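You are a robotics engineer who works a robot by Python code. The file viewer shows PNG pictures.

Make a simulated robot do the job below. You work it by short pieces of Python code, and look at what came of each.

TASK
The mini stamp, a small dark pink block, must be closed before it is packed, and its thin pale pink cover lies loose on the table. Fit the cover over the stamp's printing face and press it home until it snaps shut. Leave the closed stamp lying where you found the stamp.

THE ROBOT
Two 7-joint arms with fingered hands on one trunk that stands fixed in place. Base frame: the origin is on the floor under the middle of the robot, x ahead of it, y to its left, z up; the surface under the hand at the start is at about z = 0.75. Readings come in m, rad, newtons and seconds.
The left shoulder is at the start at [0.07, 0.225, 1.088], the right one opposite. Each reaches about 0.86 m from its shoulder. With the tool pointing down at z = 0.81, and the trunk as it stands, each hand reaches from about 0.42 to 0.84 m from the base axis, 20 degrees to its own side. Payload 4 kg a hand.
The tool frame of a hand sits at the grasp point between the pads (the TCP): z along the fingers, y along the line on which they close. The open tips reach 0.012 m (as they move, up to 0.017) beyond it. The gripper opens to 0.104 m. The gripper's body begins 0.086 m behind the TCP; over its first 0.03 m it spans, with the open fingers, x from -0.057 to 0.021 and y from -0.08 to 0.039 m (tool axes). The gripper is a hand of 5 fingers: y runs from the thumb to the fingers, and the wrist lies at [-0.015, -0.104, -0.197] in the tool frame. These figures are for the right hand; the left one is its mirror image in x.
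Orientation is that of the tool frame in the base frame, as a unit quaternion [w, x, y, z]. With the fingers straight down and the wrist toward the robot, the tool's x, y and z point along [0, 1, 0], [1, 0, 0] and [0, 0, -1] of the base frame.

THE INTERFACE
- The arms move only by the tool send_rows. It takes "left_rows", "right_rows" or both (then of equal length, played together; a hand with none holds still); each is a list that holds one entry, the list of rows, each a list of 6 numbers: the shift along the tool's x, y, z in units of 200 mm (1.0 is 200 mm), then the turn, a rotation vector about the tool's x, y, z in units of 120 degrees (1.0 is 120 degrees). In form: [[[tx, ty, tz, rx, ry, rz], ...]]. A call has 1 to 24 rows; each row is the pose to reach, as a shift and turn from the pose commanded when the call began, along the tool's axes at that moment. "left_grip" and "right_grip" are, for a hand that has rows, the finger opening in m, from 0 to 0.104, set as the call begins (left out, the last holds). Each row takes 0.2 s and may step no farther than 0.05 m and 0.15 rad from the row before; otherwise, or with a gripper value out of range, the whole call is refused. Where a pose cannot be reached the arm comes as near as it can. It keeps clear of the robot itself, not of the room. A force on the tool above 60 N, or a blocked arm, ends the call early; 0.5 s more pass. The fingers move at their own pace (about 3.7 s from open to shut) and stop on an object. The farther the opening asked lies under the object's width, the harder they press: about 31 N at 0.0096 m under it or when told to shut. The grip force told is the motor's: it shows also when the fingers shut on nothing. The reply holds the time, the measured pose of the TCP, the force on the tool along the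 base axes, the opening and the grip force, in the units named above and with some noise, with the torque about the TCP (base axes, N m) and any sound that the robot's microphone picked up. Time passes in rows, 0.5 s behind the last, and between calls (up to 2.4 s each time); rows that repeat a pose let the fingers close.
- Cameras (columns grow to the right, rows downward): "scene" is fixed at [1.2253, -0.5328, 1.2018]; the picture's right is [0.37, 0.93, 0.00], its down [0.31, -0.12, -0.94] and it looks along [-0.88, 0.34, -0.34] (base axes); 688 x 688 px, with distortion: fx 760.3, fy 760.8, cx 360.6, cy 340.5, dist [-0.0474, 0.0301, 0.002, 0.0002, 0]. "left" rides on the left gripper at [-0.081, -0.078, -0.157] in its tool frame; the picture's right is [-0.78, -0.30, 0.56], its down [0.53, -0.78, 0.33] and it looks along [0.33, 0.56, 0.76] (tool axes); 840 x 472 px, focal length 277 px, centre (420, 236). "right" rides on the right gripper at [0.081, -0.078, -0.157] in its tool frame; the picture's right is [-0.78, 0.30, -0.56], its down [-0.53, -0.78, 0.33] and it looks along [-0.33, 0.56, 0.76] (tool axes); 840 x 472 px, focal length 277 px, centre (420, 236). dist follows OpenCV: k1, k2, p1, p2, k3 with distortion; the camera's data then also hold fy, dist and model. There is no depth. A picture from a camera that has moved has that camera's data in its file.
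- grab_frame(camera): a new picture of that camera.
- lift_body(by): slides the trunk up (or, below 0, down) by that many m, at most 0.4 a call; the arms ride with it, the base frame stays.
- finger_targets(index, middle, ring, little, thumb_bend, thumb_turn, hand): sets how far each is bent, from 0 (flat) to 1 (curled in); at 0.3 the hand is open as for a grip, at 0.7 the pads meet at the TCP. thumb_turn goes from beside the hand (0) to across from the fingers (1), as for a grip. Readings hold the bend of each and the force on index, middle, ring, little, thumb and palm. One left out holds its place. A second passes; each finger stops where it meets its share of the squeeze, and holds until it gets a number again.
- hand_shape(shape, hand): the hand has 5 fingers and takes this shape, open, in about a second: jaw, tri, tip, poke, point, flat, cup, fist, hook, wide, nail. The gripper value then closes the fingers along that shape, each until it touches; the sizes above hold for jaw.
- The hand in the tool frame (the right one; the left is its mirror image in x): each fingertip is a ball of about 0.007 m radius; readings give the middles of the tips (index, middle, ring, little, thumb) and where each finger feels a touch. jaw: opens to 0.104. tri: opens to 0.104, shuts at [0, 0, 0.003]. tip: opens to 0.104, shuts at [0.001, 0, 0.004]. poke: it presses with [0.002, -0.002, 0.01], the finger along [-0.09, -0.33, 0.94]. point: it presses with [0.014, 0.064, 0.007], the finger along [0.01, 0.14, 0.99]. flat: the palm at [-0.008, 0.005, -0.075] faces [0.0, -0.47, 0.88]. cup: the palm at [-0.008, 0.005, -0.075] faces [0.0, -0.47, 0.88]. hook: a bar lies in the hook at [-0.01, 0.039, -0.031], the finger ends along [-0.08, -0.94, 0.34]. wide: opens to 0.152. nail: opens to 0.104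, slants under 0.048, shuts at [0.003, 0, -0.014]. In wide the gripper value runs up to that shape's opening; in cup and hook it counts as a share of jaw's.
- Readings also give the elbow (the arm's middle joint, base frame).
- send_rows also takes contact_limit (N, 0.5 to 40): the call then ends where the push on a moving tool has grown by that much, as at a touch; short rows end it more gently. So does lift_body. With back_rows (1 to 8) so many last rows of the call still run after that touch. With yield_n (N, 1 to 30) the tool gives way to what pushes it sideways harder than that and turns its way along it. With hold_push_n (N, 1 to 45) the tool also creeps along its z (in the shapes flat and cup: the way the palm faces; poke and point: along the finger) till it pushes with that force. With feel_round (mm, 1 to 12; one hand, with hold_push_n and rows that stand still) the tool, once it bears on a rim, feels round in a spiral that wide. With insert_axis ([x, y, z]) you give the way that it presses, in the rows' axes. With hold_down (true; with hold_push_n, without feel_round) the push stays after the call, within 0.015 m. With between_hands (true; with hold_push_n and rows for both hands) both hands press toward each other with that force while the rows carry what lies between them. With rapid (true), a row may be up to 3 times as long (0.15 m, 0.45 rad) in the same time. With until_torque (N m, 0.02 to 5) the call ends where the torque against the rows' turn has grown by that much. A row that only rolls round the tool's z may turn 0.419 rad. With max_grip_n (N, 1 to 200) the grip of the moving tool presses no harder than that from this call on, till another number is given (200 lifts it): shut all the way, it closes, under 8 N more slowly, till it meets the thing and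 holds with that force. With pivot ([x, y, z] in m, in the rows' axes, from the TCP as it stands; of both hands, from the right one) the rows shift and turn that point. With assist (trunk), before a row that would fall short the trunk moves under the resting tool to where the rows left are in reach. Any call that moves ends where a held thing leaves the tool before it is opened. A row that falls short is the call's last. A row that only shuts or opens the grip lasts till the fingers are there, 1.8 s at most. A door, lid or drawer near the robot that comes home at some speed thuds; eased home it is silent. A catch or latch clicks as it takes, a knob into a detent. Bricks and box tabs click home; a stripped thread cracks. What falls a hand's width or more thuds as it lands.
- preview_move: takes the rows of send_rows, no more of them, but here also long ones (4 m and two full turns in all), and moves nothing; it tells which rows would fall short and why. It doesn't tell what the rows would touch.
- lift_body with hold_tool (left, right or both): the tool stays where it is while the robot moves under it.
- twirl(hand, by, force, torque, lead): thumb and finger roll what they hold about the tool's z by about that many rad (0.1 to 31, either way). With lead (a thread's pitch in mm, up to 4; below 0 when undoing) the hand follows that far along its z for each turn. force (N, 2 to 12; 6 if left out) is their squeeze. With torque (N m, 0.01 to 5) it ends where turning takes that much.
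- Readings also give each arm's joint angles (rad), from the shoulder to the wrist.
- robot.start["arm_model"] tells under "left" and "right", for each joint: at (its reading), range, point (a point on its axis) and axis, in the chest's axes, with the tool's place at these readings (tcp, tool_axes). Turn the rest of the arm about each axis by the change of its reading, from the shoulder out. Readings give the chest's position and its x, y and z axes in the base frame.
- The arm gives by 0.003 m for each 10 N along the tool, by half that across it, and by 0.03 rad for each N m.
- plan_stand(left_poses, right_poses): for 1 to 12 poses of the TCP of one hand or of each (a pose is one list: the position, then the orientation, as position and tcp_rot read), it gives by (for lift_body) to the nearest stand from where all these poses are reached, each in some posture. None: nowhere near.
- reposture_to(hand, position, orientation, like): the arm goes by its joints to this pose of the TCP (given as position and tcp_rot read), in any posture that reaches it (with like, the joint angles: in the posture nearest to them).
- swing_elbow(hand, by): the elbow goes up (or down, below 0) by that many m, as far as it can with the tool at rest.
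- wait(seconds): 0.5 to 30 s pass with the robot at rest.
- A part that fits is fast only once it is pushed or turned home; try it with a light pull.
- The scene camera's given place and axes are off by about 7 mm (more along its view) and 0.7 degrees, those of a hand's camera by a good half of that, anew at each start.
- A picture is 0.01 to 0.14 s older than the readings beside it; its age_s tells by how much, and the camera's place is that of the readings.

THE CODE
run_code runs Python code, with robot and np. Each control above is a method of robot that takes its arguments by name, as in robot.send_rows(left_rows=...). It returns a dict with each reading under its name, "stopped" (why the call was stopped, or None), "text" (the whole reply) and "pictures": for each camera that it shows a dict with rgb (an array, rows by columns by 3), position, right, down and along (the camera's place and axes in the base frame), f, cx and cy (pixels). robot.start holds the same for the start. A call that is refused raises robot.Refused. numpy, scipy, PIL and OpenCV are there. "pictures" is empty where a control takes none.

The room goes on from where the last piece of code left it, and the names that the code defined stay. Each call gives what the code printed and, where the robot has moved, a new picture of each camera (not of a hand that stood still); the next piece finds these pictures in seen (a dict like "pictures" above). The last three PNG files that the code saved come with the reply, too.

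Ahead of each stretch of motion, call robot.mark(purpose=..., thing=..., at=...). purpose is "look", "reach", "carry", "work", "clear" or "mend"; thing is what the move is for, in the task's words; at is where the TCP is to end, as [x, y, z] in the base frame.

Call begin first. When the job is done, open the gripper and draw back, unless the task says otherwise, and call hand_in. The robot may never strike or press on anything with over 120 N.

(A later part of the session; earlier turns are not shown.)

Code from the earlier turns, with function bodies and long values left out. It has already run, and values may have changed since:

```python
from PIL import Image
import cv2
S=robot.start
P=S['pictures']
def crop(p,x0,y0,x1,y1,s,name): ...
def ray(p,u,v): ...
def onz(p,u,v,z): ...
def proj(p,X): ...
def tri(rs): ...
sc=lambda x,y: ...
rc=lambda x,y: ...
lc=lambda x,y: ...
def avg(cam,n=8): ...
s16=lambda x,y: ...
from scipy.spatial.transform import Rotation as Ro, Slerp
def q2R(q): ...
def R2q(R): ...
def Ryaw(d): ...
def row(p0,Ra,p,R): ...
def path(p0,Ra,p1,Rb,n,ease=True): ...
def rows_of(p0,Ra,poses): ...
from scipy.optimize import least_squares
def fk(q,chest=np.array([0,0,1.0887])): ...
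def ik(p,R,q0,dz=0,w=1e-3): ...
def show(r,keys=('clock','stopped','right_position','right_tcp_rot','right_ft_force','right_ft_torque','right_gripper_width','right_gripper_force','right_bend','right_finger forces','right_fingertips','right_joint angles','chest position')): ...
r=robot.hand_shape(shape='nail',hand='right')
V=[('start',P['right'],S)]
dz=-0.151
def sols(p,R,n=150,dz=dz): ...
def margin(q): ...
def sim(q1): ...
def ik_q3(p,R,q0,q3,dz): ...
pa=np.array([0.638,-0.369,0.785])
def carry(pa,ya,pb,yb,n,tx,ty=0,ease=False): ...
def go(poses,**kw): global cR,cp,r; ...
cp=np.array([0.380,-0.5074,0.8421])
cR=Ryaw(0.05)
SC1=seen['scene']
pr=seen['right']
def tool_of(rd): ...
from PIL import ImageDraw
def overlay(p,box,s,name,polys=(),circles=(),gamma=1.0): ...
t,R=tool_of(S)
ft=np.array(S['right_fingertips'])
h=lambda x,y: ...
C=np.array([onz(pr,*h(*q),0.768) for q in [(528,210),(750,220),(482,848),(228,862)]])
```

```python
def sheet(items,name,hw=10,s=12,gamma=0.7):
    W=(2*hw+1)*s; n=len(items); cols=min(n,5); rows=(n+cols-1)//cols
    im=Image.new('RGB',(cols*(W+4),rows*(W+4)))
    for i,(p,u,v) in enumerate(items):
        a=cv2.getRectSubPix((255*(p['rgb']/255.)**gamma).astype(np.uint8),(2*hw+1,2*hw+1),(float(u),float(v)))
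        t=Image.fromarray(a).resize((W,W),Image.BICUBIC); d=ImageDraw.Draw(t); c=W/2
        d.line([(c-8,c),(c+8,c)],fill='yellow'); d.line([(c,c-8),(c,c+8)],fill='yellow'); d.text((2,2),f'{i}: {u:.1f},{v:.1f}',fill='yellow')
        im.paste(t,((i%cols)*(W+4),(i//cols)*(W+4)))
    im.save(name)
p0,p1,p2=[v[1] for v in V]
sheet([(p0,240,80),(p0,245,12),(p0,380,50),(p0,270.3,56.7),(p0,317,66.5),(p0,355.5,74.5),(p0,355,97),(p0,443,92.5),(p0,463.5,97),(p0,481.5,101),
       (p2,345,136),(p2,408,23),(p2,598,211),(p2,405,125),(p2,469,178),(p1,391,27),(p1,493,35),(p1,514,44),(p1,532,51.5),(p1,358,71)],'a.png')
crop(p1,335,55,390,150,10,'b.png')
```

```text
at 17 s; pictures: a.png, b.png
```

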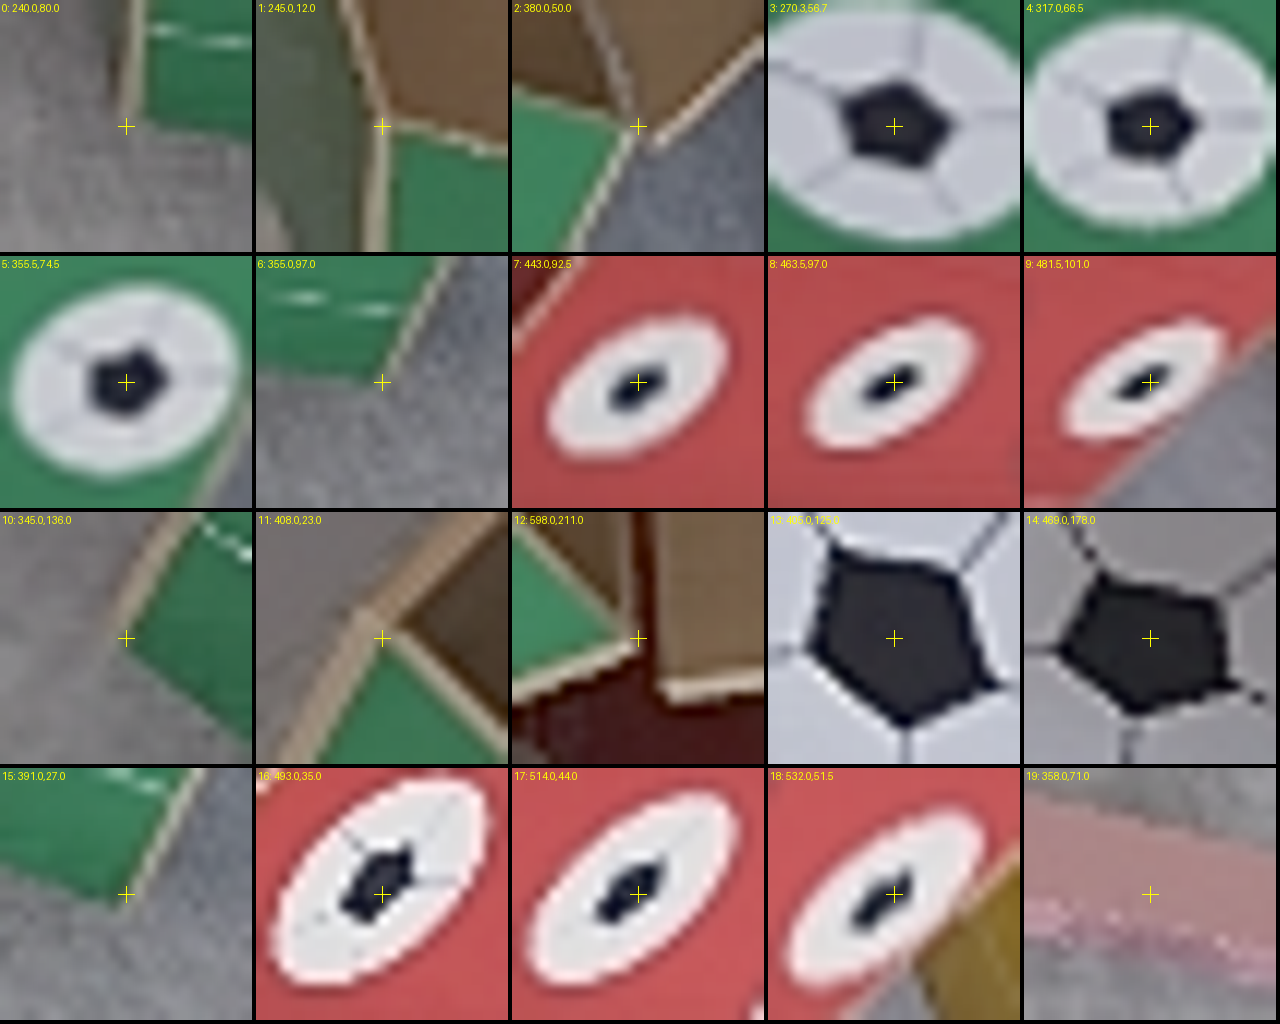

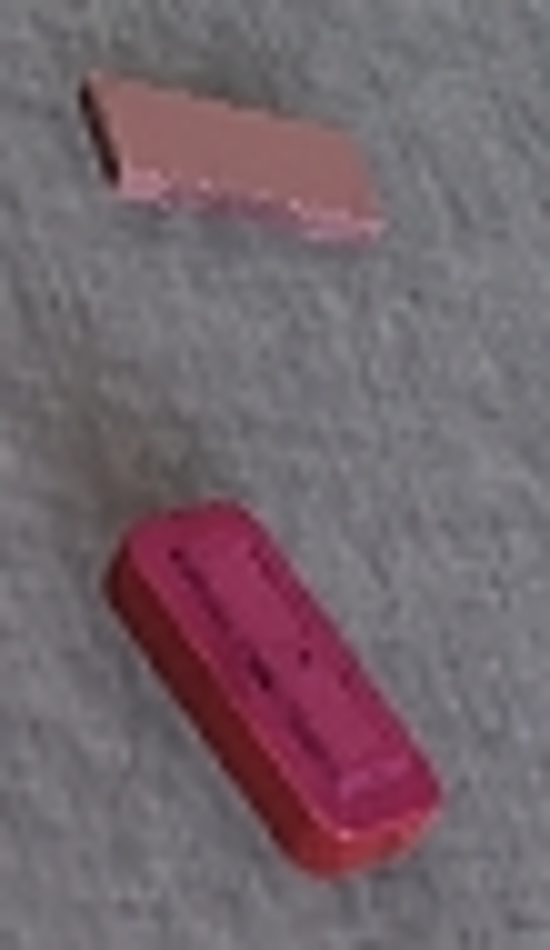

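```python
def corr(p,d):
    q=dict(p); Rc=np.array([p['right'],p['down'],p['along']]).T
    U,_,Vt=np.linalg.svd(Rc); Rc=U@Vt
    q['position']=p['position']+Rc@d[:3]; Rn=Rc@Ro.from_rotvec(d[3:6]).as_matrix()
    q['right'],q['down'],q['along']=Rn.T; return q
ms=[(tool_of(rd)[1].T@(p['position']-tool_of(rd)[0]),tool_of(rd)[1].T@np.array([p['right'],p['down'],p['along']]).T) for _,p,rd in V]
RM=np.mean([m[1] for m in ms],0);U,_,Vt=np.linalg.svd(RM);RM=U@Vt; TM=np.array([0.081,-0.078,-0.1572])
def camtool(p=None):
    q=dict(p or p2); q['position']=TM; q['right'],q['down'],q['along']=RM.T; return q
def rect(c,yaw,L,W,z):
    a=np.array([np.cos(np.radians(yaw)),np.sin(np.radians(yaw)),0]);b=np.array([-a[1],a[0],0]);c=np.array([c[0],c[1],z])
    return np.array([c-a*L/2+b*W/2,c+a*L/2+b*W/2,c+a*L/2-b*W/2,c-a*L/2-b*W/2])
b1=lambda x,y:(335+x/10-.5,55+y/10-.5); b2=lambda x,y:(350+x/7-.5,220+y/7-.5); sb=lambda x,y:(280+x/16-.5,535+y/16-.5)
pts={'bb':{0:(241.5,79.5),2:(345.3,136.8)},'bt':{0:(245.7,12.3),2:(408.3,23.2)},'bh':{0:(378.6,50.2),2:(596.8,211.0)},
 'g1':{0:(270.3,56.6),2:(405.3,124.6)},'g2':{0:(317,66.5),2:(468.9,178.4)},'bf':{0:(354.5,97.5),1:(390.4,28.2),3:(364.5,652.5)},
 'r1':{0:(442.9,92.9),1:(492.7,34.2)},'r2':{0:(463.3,97.2),1:(513.4,43.7)},'r3':{0:(480.9,101),1:(531,52.2)}}
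cov={0:[(0,rc(187,157)),(1,rc(400,168)),(2,rc(419,238)),(3,rc(203,231))],
     1:[(0,b1(88,70)),(1,b1(355,130)),(2,b1(386,218)),(3,b1(122,172)),(6,b1(377,243)),(7,b1(117,196))],
     2:[(0,b2(219,375)),(3,b2(163,493))],
     3:[(3,sb(425,85)),(0,sb(645,145)),(1,sb(355,500)),(2,sb(132,432)),(5,sb(355,548)),(6,sb(134,485))]}
cams=[p0,p1,p2,P['scene']]
tipobs=[(np.array([0.0015,0.0206,-0.0138]),(390+437/9-.5,220+303/9-.5)),(np.array([0.0016,-0.0203,-0.0148]),(390+283/9-.5,220+800/9-.5)),
        (np.array([0.0057,0.0591,0.0029]),(360+372/5-.5,190+146/5-.5)),(np.array([-0.0111,0.059,0.0037]),(360+445/5-.5,190+204/5-.5)),(np.array([-0.0278,0.0589,0.0004]),(360+532/5-.5,190+250/5-.5))]
names=list(pts)
def unpack(x): return x[:6],x[6:24].reshape(3,6),x[24:30],x[30:37],x[37:].reshape(-1,3)
def resid(x):
    m,vs,s,c,X=unpack(x); cs=[corr(corr(cams[i],vs[i]),m) for i in range(3)]+[corr(cams[3],s)]
    o=[m[:3]/.003,m[3:]/.005,(vs[:,:3]/.0006).ravel(),(vs[:,3:]/.002).ravel(),s[:3]/.007,s[3:]/.009]
    for n,Xi in zip(names,X):
        for k,uv in pts[n].items(): o.append((proj(cs[k],Xi)[0]-uv)/(.4 if k<3 else 1.5))
    K=np.r_[rect(c[:2],c[2],c[3],c[4],c[5]+c[6]),rect(c[:2],c[2],c[3],c[4],c[5])]
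    for k in cov:
        for i,uv in cov[k]: o.append((proj(cs[k],K[i])[0]-uv)/.4)
    o.append(np.array([X[0,2]-c[5],X[5,2]-c[5]])/.001)
    ct=corr(camtool(),m)
    for T,uv in tipobs: o.append((proj(ct,T)[0]-uv)/1.5)
    return np.concatenate(o)
x0=np.r_[np.zeros(30),[0.637,-0.369,-44.5,.037,.0145,.752,.004],np.array([tri([ray(cams[k],*uv) for k,uv in pts[n].items()])[0] for n in names]).ravel()]
sol=least_squares(resid,x0,x_scale='jac'); sd=np.sqrt(np.diag(np.linalg.inv(sol.jac.T@sol.jac)))
for a,b in zip(unpack(sol.x),unpack(sd)): print(a,'+-',b if b.ndim==1 else '')
print(np.sqrt(np.mean(sol.fun**2)),sol.fun[-10:]*1.5)
MC,VS,SCc,CV,_=unpack(sol.x)
```

```text
[-0.0001  0.0007 -0.0019 -0.0027 -0.0053 -0.0037] +- [0.0009 0.0009 0.0019 0.0033 0.0035 0.0033]
[[-0.0001  0.0002  0.     -0.0007 -0.0008 -0.0011]
 [-0.0001 -0.0002 -0.0002  0.0002 -0.0008  0.0012]
 [ 0.0002  0.0001  0.0001 -0.0002  0.0007 -0.0007]] +- 
[-0.003   0.0056  0.0023 -0.0101 -0.0076 -0.0053] +- [0.0045 0.005  0.0056 0.006  0.0055 0.0075]
[  0.6371  -0.3675 -44.313    0.0376   0.0147   0.7523   0.0037] +- [0.0018 0.0008 0.4974 0.0004 0.0002 0.0023 0.0003]
[[ 0.6383 -0.2238  0.7522]
 [ 0.6379 -0.2229  0.8611]
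 [ 0.7707 -0.3586  0.8634]
 [ 0.6614 -0.2478  0.8052]
 [ 0.707  -0.2975  0.808 ]
 [ 0.7743 -0.3588  0.7516]
 [ 0.917  -0.4993  0.8042]
 [ 0.9656 -0.5482  0.8048]
 [ 1.0141 -0.597   0.8048]] +- 
0.4457597116278045 [-0.317   0.6348 -0.2546 -0.734   0.2463 -0.3105  0.3095 -0.2423 -0.0159
  0.0431]
at 17 s; pictures: none, as the robot has not moved
```

```python
RM=np.array([[-0.7765,0.2955,-0.5565],[-0.5342,-0.7772,0.3327],[-0.3341,0.5556,0.7614]]).T;U,_,Vt=np.linalg.svd(RM);RM=U@Vt
def tool_cam(p):
    R=np.array([p['right'],p['down'],p['along']]).T@RM.T; U,_,Vt=np.linalg.svd(R);R=U@Vt
    return p['position']-R@TM,R
def yt(R):
    y=np.degrees(np.arctan2(R[1,1],R[0,1])); return round(y,2),np.degrees(Ro.from_matrix(Ryaw(y).T@R).as_rotvec()).round(2)
for nm,p,rd in V:
    t,R=tool_cam(p); a,B,_=fk(np.array(rd['right_joint angles']),np.array(rd['chest position']))
    print(nm,'cam',t,yt(R),'read',tool_of(rd)[0],yt(tool_of(rd)[1]),'fk',a,yt(B))
for i in range(3):
    f=robot.grab_frame(camera='right'); print(f['pictures']['right']['position'],f['pictures']['right']['right'],f['text'][:80])
pc2=corr(corr(p2,VS[2]),MC)
C=np.array([onz(pc2,*h(*q),0.766) for q in [(528,210),(750,220),(482,848),(228,862)]]);print(C.mean(0),np.degrees(np.arctan2(*(C[1]-C[2]+C[0]-C[3])[[1,0]])))
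pb=np.array([0.493,-0.3745,0.785])
for tx in (0,-8,-12,-16):
    poses=[(np.array([0.638,-0.369,0.743]),Ryaw(45.5)),(pa,Ryaw(45.5))]+carry(pa,45.5,pb,-28,16,tx)+[(pb-[0,0,0.035],Ryaw(-28)),(np.array([0.56,-0.41,0.77]),Ryaw(-27)),(np.array([0.56,-0.41,0.75]),Ryaw(-27))]
    q=np.array(r['right_joint angles']); mm=9; em=0
    for p,R in carry(pa,45.5,pb,-28,60,tx): q,e=ik(p,R,q,dz,1e-2); mm=min(mm,margin(q)); em=max(em,e)
    print(tx,q.round(2),round(mm,2),round(em,4))
    if tx in (-12,-16): print(robot.preview_move(right_rows=rows_of(cp,cR,poses))['text'].split('\n')[0][:200])
```

```text
start cam [ 0.3792 -0.5066  0.993 ] (np.float64(0.03), array([-0.04,  0.01, -0.  ])) read [ 0.3797 -0.5077  0.9908] (np.float64(0.08), array([-0.08, -0.08,  0.  ])) fk [ 0.3795 -0.5065  0.9926] (np.float64(0.06), array([ 0.06, -0.01, -0.  ]))
low cam [ 0.3795 -0.5078  0.8416] (np.float64(0.14), array([0.02, 0.  , 0.  ])) read [ 0.38   -0.5074  0.8421] (np.float64(0.08), array([-0.08, -0.08,  0.  ])) fk [ 0.379  -0.5072  0.8417] (np.float64(-0.0), array([-0.02,  0.12, -0.  ]))
hover cam [ 0.6361 -0.367   0.7894] (np.float64(45.79), array([0.19, 0.19, 0.  ])) read [ 0.6363 -0.3692  0.7897] (np.float64(45.59), array([0.13, 0.32, 0.  ])) fk [ 0.6358 -0.3683  0.7902] (np.float64(45.69), array([0.06, 0.18, 0.  ]))
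[ 0.5244 -0.3664  0.9471] [ 0.7653 -0.3296  0.5529] taken
[ 0.5244 -0.3664  0.9471] [ 0.7653 -0.3296  0.5529] taken
[ 0.5244 -0.3664  0.9471] [ 0.7653 -0.3296  0.5529] taken
[ 0.4902 -0.3767  0.766 ] 62.430090978453755
0 [-0.32  2.57 -0.06  2.13  1.33 -0.56  1.68] 0.0 0.0667
-8 [-0.32  2.57 -0.06  2.13  1.33 -0.56  1.68] 0.0 0.0029
-12 [-0.32  2.57 -0.06  2.13  1.33 -0.56  1.68] 0.0 0.0005
every row is in reach
-16 [-0.32  2.57 -0.06  2.13  1.33 -0.56  1.68] 0.0 0.0003
every row is in reach
at 17 s; pictures: scene
```

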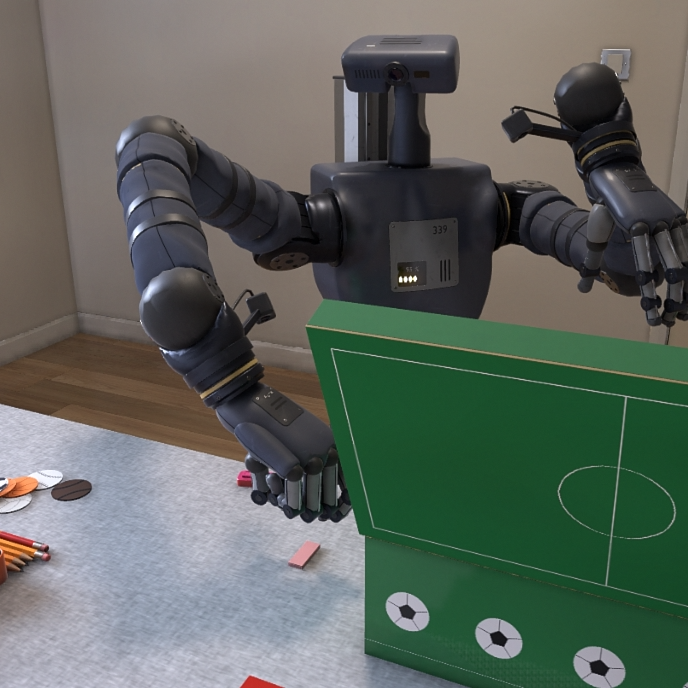

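```python
t,R=tool_cam(corr(p2,VS[2])); rel=R.T@(np.array([CV[0],CV[1],CV[5]])-t); print('cover in tool',rel)
tgt=cp+np.array([CV[0]-t[0],CV[1]-t[1],0])-Ryaw(45.6)@[0.002,0,0]; tgt[2]=0.754; print(tgt)
robot.mark(purpose='reach',thing='pale pink cover',at=[float(tgt[0]),float(tgt[1]),0.746])
go(path(cp,cR,tgt,Ryaw(45.5),5),contact_limit=4)
V.append(('pre',seen['right'],r))
```

```text
cover in tool [-0.0008  0.0004  0.0372]
[ 0.6381 -0.3707  0.754 ]
clock: 19.4
right_position: [0.6376, -0.3693, 0.7532]
right_tcp_rot: [-0.002, 0.377, 0.926, 0.0]
right_ft_force: [0.2, 0.3, 0.8]
right_ft_torque: [-0.02, -0.04, 0.0]
right_gripper_width: 0.0257
right_gripper_force: 0.1
right_shape: nail
right_bend: [0.71, 0.93, 0.95, 0.96, 0.5, 1.0]
right_finger forces: [0.1, 0.1, 0.0, 0.1, 0.0, 0.1]
right_fingertips: [[0.0015, 0.0206, -0.0138], [-0.0088, -0.0036, -0.0469], [-0.025, -0.0067, -0.0553], [-0.0363, -0.0083, -0.0618], [0.0016, -0.0203, -0.0148]]
right_joint angles: [-0.967, 2.416, 0.377, 1.168, -0.138, 0.787, 1.948]
right_elbow: [0.2884, -0.4387, 1.0635]
right joints allow a turn about the tool's z of: [0.524, -0.349]
trunk travel left (down, up): [-0.433, 0.507]
chest position: [-0.0003, -0.0006, 0.9375]
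chest axes: [[1.0, 0.0, -0.0003], [0.0, 1.0, 0.0001], [0.0003, -0.0001, 1.0]]
yaw 45.69498714050651 tilt [0.09 0.21 0.  ]
at 19 s; pictures: scene, right
```

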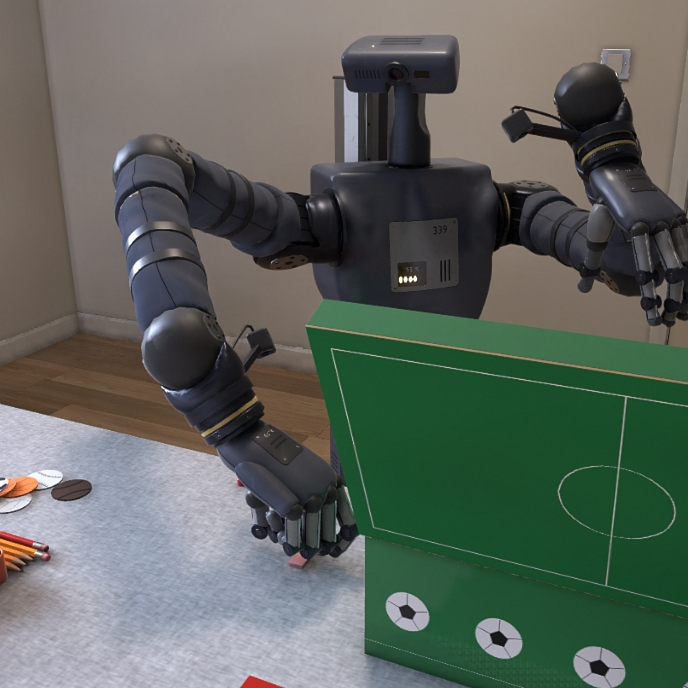

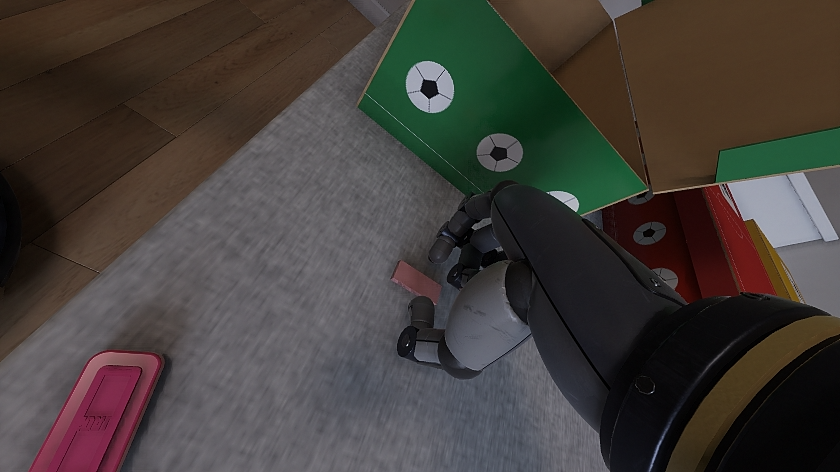

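```python
p3=seen['right']; pc3=corr(p3,MC); t,R=tool_cam(p3); print(t,yt(R))
ft=np.array(r['right_fingertips'])
overlay(pc3,(380,230,470,330),10,'a.png',polys=[(rect(CV[:2],CV[2],CV[3],CV[4],CV[5]+CV[6]),'cyan')],circles=[(t+R@ft[i],0.007,'yellow') for i in (0,4)],gamma=0.6)
sheet([(p3,358,107),(p3,647,190),(p3,429,89),(p3,499,153),(p3,649,233)],'b.png')
crop(p3,30,335,180,472,7,'c.png')
```

```text
[ 0.6379 -0.3697  0.7546] (np.float64(45.54), array([0.08, 0.13, 0.  ]))
at 19 s; pictures: a.png, b.png, c.png
```

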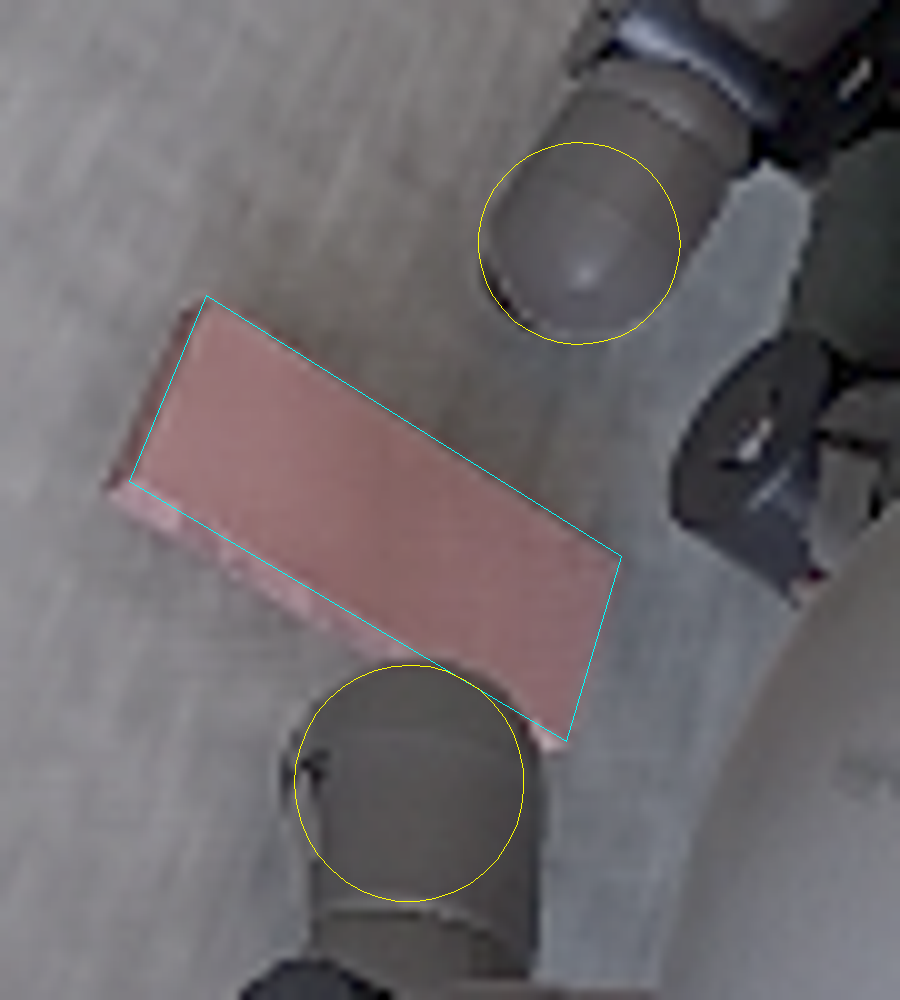

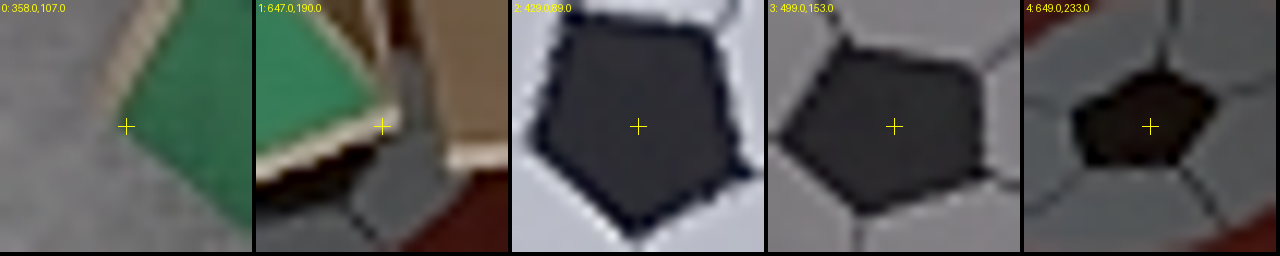

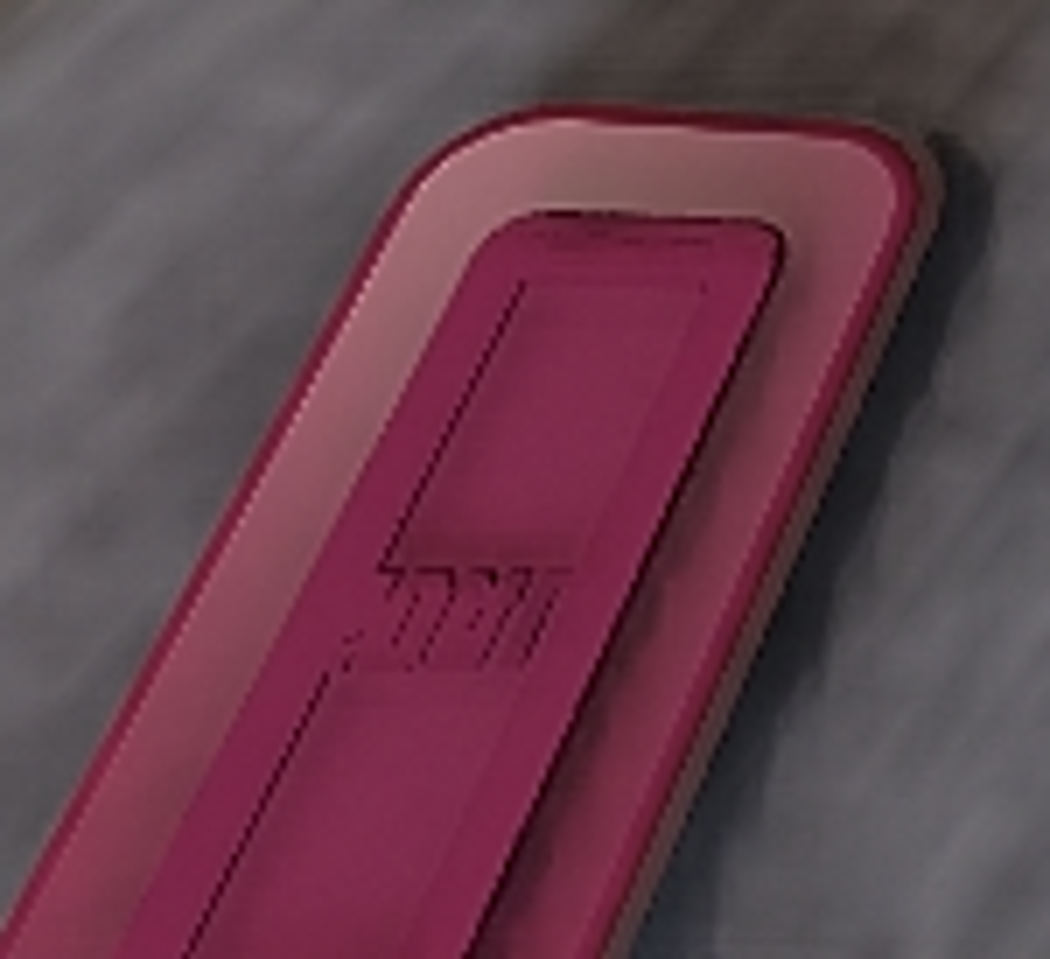

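```python
robot.mark(purpose='reach',thing='pale pink cover',at=[float(tgt[0]),float(tgt[1]),0.746])
go([(cp,cR)]*7,hold_push_n=3)
rt=r; V.append(('touch',robot.grab_frame(camera='right')['pictures']['right'],r))
if r['right_ft_force'][2]>1.5:
    go([(cp,cR)]*8,hold_push_n=3,right_grip=0.0,max_grip_n=5)
```

```text
clock: 21.3
right_position: [0.6378, -0.3706, 0.7444]
right_tcp_rot: [-0.002, 0.377, 0.926, 0.0]
right_ft_force: [0.1, -1.1, -0.4]
right_mean force: [-0.06, -0.09, -0.11]
right_ft_torque: [-0.02, 0.0, -0.04]
right_gripper_width: 0.0257
right_gripper_force: 0.1
right_shape: nail
right_bend: [0.71, 0.93, 0.95, 0.96, 0.5, 1.0]
right_finger forces: [0.1, 0.0, 0.0, 0.0, 0.0, 0.0]
right_fingertips: [[0.0015, 0.0206, -0.0138], [-0.0088, -0.0036, -0.0469], [-0.025, -0.0067, -0.0553], [-0.0363, -0.0083, -0.0618], [0.0016, -0.0203, -0.0148]]
right_joint angles: [-0.988, 2.414, 0.382, 1.164, -0.133, 0.775, 1.934]
right_elbow: [0.2911, -0.4395, 1.062]
right joints allow a turn about the tool's z of: [0.524, -0.349]
trunk travel left (down, up): [-0.433, 0.507]
chest position: [-0.0003, -0.0007, 0.9375]
chest axes: [[1.0, 0.0, -0.0002], [0.0, 1.0, 0.0002], [0.0002, -0.0002, 1.0]]
yaw 45.69498714050651 tilt [0.09 0.21 0.  ]
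at 21 s; pictures: scene, right
```

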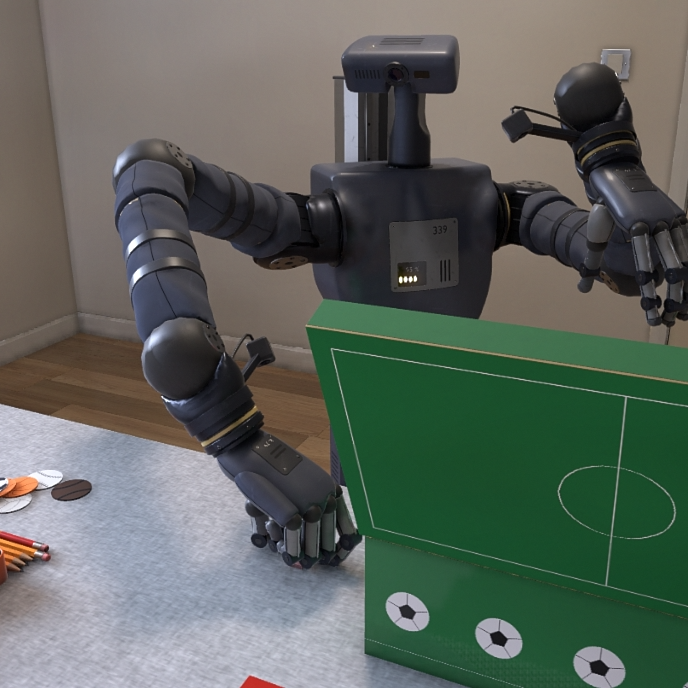

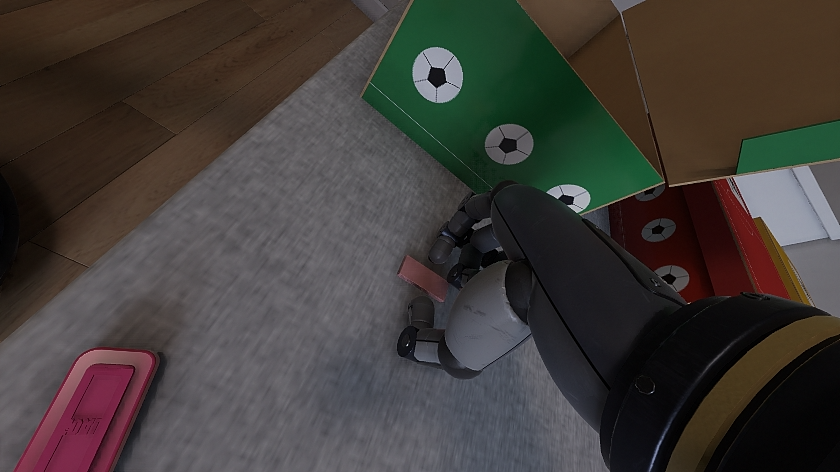

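```python
go([(cp,cR)]*6,hold_push_n=3)
rt=r; V.append(('touch2',robot.grab_frame(camera='right')['pictures']['right'],r))
if r['right_ft_force'][2]>1.5:
    go([(cp,cR)]*8,hold_push_n=3,right_grip=0.0,max_grip_n=5)
```

```text
clock: 22.6
right_position: [0.6385, -0.3706, 0.7434]
right_tcp_rot: [-0.002, 0.377, 0.926, 0.0]
right_ft_force: [0.1, 1.1, 2.2]
right_mean force: [-0.01, 0.34, 1.91]
right_ft_torque: [0.04, 0.01, -0.02]
right_gripper_width: 0.0261
right_gripper_force: 0.1
right_shape: nail
right_bend: [0.71, 0.93, 0.95, 0.96, 0.5, 1.0]
right_finger forces: [2.3, 0.1, 0.0, 0.0, 0.6, 0.1]
right_fingertips: [[0.002, 0.0197, -0.0141], [-0.0088, -0.0036, -0.0469], [-0.025, -0.0067, -0.0553], [-0.0363, -0.0083, -0.0618], [0.0016, -0.0203, -0.0148]]
right_touch: [[0.0057, 0.0164, -0.0074], -, -, -, [0.0023, -0.0206, -0.0065]]
right_joint angles: [-0.993, 2.412, 0.384, 1.162, -0.131, 0.773, 1.93]
right_elbow: [0.291, -0.44, 1.0634]
right joints allow a turn about the tool's z of: [0.524, -0.349]
trunk travel left (down, up): [-0.433, 0.507]
chest position: [-0.0006, -0.0005, 0.9375]
chest axes: [[1.0, 0.0, 0.0002], [0.0, 1.0, -0.0001], [-0.0002, 0.0001, 1.0]]
yaw 45.69498714050651 tilt [0.09 0.21 0.  ]
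clock: 25.2
right_position: [0.6382, -0.3705, 0.7436]
right_tcp_rot: [-0.002, 0.377, 0.926, 0.0]
right_ft_force: [-0.7, 0.6, 2.6]
right_mean force: [0.08, -0.07, 3.31]
right_ft_torque: [-0.01, 0.0, 0.04]
right_gripper_width: 0.0105
right_gripper_force: 5.2
right_shape: nail
right_bend: [0.74, 1.0, 1.0, 1.0, 0.5, 1.0]
right_finger forces: [5.9, 0.0, 0.0, 0.0, 5.7, 0.1]
right_fingertips: [[0.0041, 0.0106, -0.014], [-0.0096, -0.0033, -0.0572], [-0.0252, -0.0057, -0.0635], [-0.0364, -0.0066, -0.0698], [0.0028, -0.0147, -0.0152]]
right_touch: [[0.001, 0.0071, -0.0084], -, -, -, [0.0011, -0.0098, -0.0107]]
right_joint angles: [-0.993, 2.414, 0.384, 1.164, -0.131, 0.773, 1.932]
right_elbow: [0.291, -0.44, 1.0634]
right joints allow a turn about the tool's z of: [0.524, -0.349]
trunk travel left (down, up): [-0.433, 0.507]
chest position: [-0.0007, -0.0005, 0.9375]
chest axes: [[1.0, 0.0, 0.0002], [0.0, 1.0, 0.0], [-0.0002, 0.0, 1.0]]
yaw 45.69498714050651 tilt [0.09 0.21 0.  ]
at 25 s; pictures: scene, right
```

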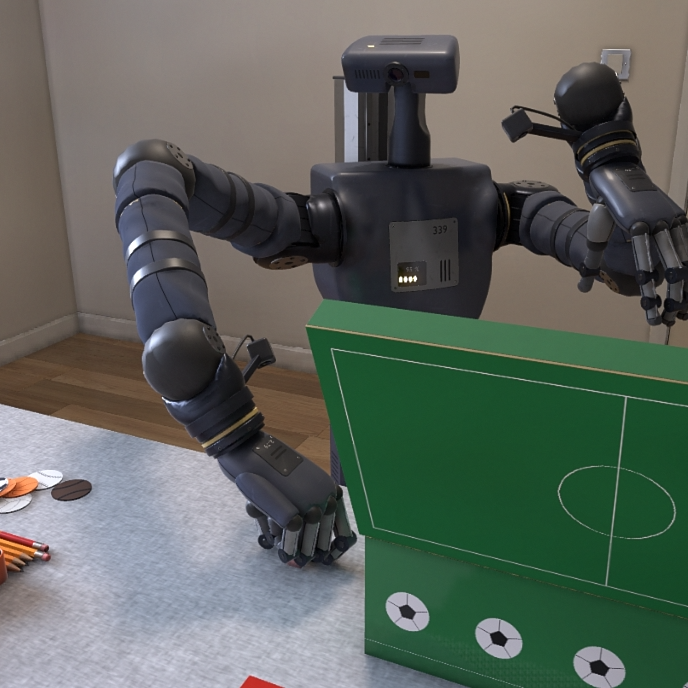

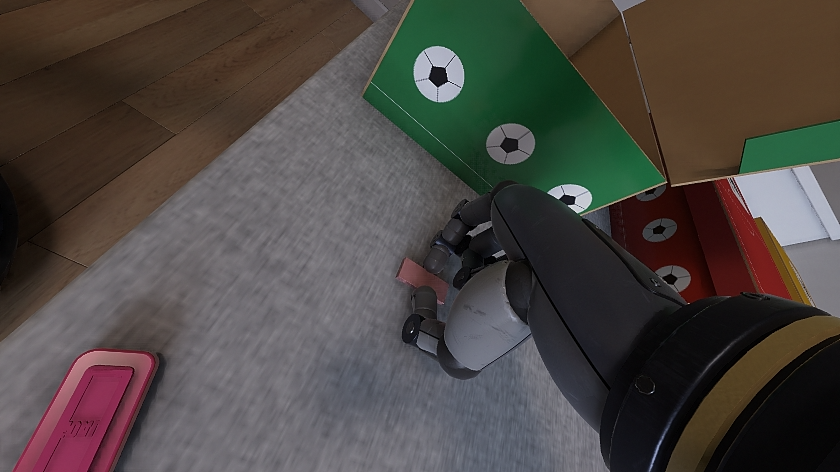

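```python
V.append(('grip',seen['right'],r))
overlay(seen['right'],(380,230,470,330),10,'a.png',gamma=0.6)
robot.mark(purpose='carry',thing='pale pink cover',at=[0.491,-0.377,0.775])
cR0=cR.copy()
go([(cp+[0,0,z],cR) for z in (0.003,0.009,0.017,0.025,0.033,0.038)])
V.append(('lift',robot.grab_frame(camera='right')['pictures']['right'],r))
overlay(V[-1][1],(380,230,470,330),10,'b.png',gamma=0.6)
```

```text
clock: 26.9
right_position: [0.6371, -0.3691, 0.7808]
right_tcp_rot: [-0.002, 0.377, 0.926, 0.0]
right_ft_force: [0.0, -0.1, 0.8]
right_ft_torque: [0.03, -0.03, -0.01]
right_gripper_width: 0.0097
right_gripper_force: 4.7
right_shape: nail
right_bend: [0.74, 1.0, 1.0, 1.0, 0.5, 1.0]
right_finger forces: [4.3, 0.1, 0.0, 0.0, 4.2, 0.0]
right_fingertips: [[0.0041, 0.0106, -0.014], [-0.0096, -0.0033, -0.0572], [-0.0252, -0.0057, -0.0635], [-0.0364, -0.0066, -0.0698], [0.0028, -0.0147, -0.0152]]
right_touch: [[0.0001, 0.0065, -0.0094], -, -, -, [0.0004, -0.0082, -0.0077]]
right_joint angles: [-0.913, 2.429, 0.354, 1.159, -0.134, 0.831, 1.972]
right_elbow: [0.2819, -0.4357, 1.0801]
right joints allow a turn about the tool's z of: [0.524, -0.524]
trunk travel left (down, up): [-0.433, 0.507]
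chest position: [-0.0002, -0.0006, 0.9375]
chest axes: [[1.0, 0.0, -0.0003], [0.0, 1.0, 0.0001], [0.0003, -0.0001, 1.0]]
yaw 45.69498714050651 tilt [0.09 0.21 0.  ]
at 27 s; pictures: scene, right, a.png, b.png
```

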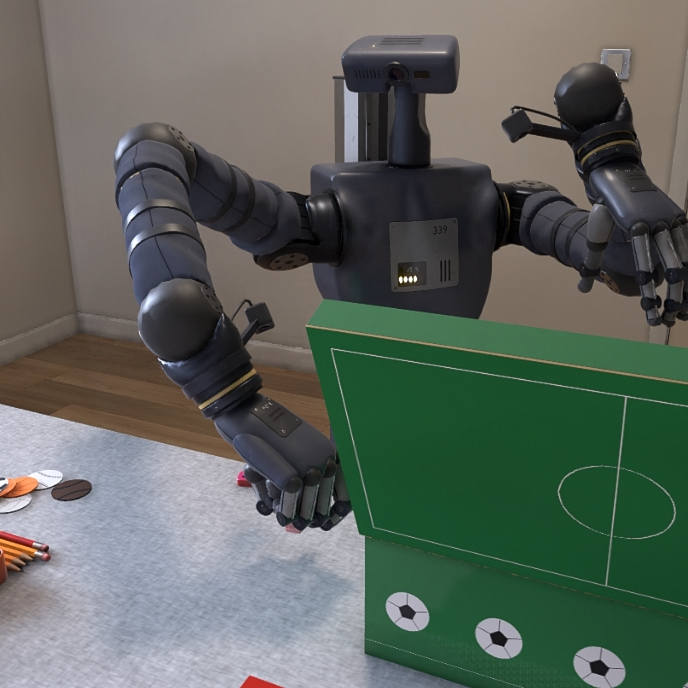

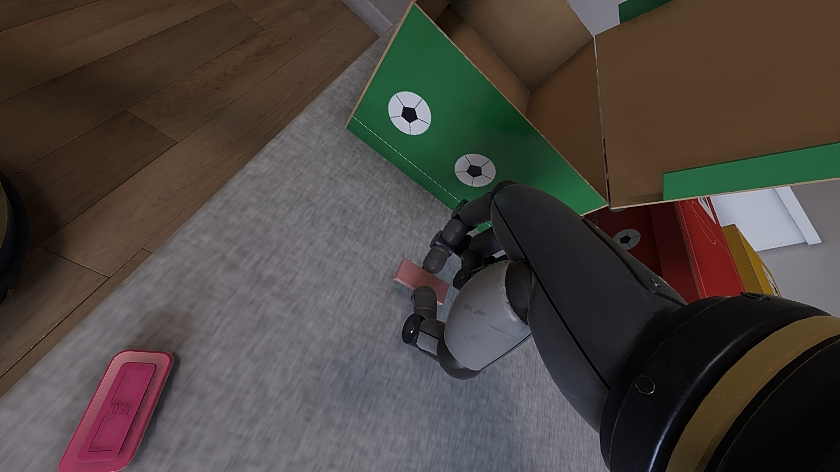

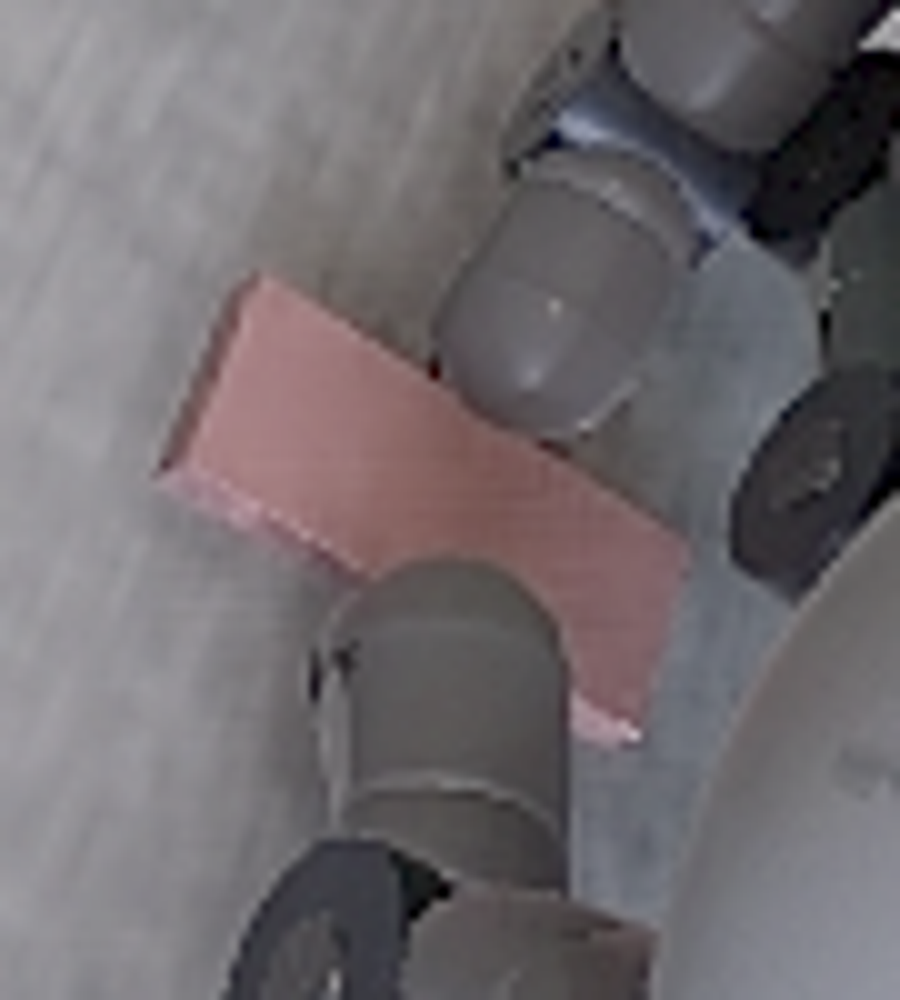

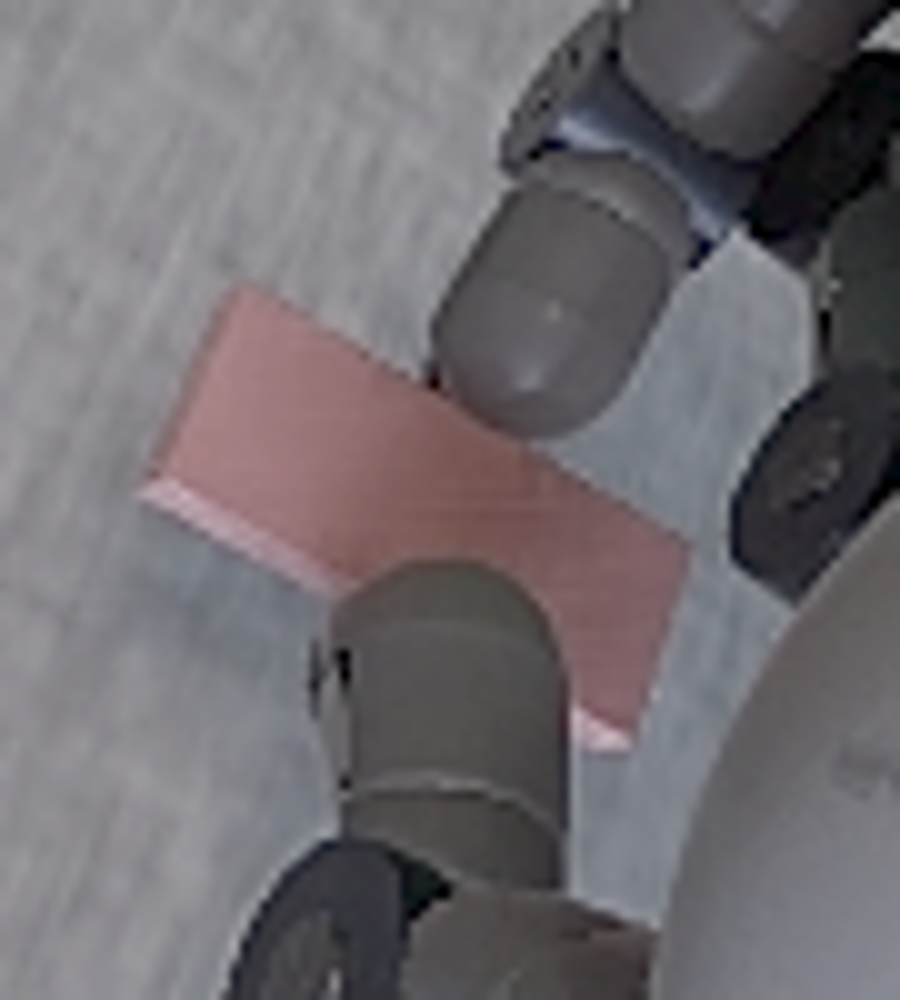

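```python
from scipy.ndimage import map_coordinates, gaussian_filter
def edge_pts(p,img,A,B,ts,w=2.0,sign=0):
    out=[]
    for t in ts:
        a=proj(p,A+(B-A)*t)[0]; b=proj(p,A+(B-A)*(t+.01))[0]; d=(b-a)/np.linalg.norm(b-a); n=np.array([-d[1],d[0]])
        s=np.arange(-w-1,w+1.01,.1); pr_=0
        for k in (-.7,0,.7):
            q=a+k*d+s[:,None]*n; pr_=pr_+map_coordinates(img,[q[:,1],q[:,0]],order=3,prefilter=False,mode='nearest')
        g=np.gradient(pr_); g=np.abs(g) if sign==0 else g*sign
        i=10+np.argmax(g[10:-10]); ww=np.clip(g[i-8:i+9]-0.5*g[i],0,None)
        out.append(a+n*(ww@s[i-8:i+9])/max(ww.sum(),1e-9))
    return np.array(out)
def line_res(p,A,B,uv):
    a,b=proj(p,np.array([A,B])); d=(b-a)/np.linalg.norm(b-a); return (uv-a)@np.array([-d[1],d[0]])
CL,CW,CH=CV[3],CV[4],CV[6]
def cover_tool(x,L=None,W=None,H=None):
    L=L or CL;W=W or CW;H=H or CH
    K=np.array([[sx*L/2,sy*W/2,sz] for sz in (-H,0) for sx,sy in ((1,1),(-1,1),(-1,-1),(1,-1))])
    return K@Ro.from_rotvec(np.radians(x[3:6])).as_matrix().T+x[:3]
EDG=[(0,1,np.r_[np.linspace(.06,.33,8),np.linspace(.76,.95,6)]),(1,2,np.linspace(.15,.9,10)),(7,6,np.r_[np.linspace(.06,.33,8),.93]),(4,7,np.linspace(.15,.85,10))]
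def fit_cover(p,x0,free_dims=False,level=False,name=None,edges=EDG,chan=None):
    ct=corr(camtool(p),MC); rgb=p['rgb'].astype(float); img=(rgb[...,0]-rgb[...,1]) if chan is None else chan(rgb)
    x=np.array(x0,float)
    if free_dims: x=np.r_[x,CL,CW]
    for it in range(4):
        K=cover_tool(x,*x[6:]); E=[edge_pts(ct,img,K[i],K[j],ts,2.5 if it<2 else 1.2) for i,j,ts in edges]
        def f(y):
            K=cover_tool(y,*y[6:]); o=[line_res(ct,K[i],K[j],e)/.3 for (i,j,_),e in zip(edges,E)]
            if level: o.append(y[3:5]/.05)
            if free_dims: o.append([(y[2]-x0[2])/1e-5])
            return np.concatenate(o)
        s=least_squares(f,x,x_scale='jac',loss='soft_l1'); x=s.x
    sd=np.sqrt(np.diag(np.linalg.inv(s.jac.T@s.jac)))
    if name: K=cover_tool(x,*x[6:]); overlay(ct,(380,230,470,330),10,name,polys=[(K[:4],'cyan'),(K[4:],'yellow')],gamma=.6)
    print(x,'sd',sd,'rms',np.sqrt(np.mean(s.fun**2))*.3); return x
D={n:(p,rd) for n,p,rd in V}
fit_cover(D['touch2'][0],[0.002,0.001,-0.007,0,0,0],True,True)
xg=fit_cover(D['grip'][0],[0.002,-0.001,-0.007,0,0,0],True,True)
CL,CW=xg[6:]
fit_cover(D['touch2'][0],[0.002,0.001,-0.007,0,0,0])
fit_cover(D['grip'][0],[0.002,-0.001,-0.007,0,0,0],name='a.png')
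xl=fit_cover(D['lift'][0],[0.002,-0.001,-0.007,0,0,0],name='b.png')
crop(seen['scene'],235,480,345,550,10,'c.png')
```

```text
[ 0.0015  0.0016 -0.007   0.0001 -0.      0.6264  0.037   0.015 ] sd [0.0001 0.0001 0.     0.05   0.05   0.2886 0.0001 0.0001] rms 0.3067321904841052
[ 0.0022 -0.0005 -0.007  -0.0009 -0.0005 -0.4206  0.037   0.015 ] sd [0.0001 0.0001 0.     0.05   0.05   0.2522 0.0001 0.0001] rms 0.2898668651537509
[ 0.0018  0.0013 -0.0075  0.0617  0.2229  0.5462] sd [0.0005 0.0005 0.0009 1.2556 0.9251 0.5215] rms 0.31438186788395267
[ 0.002  -0.0003 -0.0067 -0.279  -0.2941 -0.2975] sd [0.0005 0.0005 0.0009 1.2224 0.9058 0.48  ] rms 0.2876587013119176
[ 0.0026 -0.001  -0.0066 -2.4701 -4.8227  0.2127] sd [0.0004 0.0004 0.0008 1.4429 1.0354 0.4765] rms 0.10109467803692614
at 27 s; pictures: a.png, b.png, c.png
```

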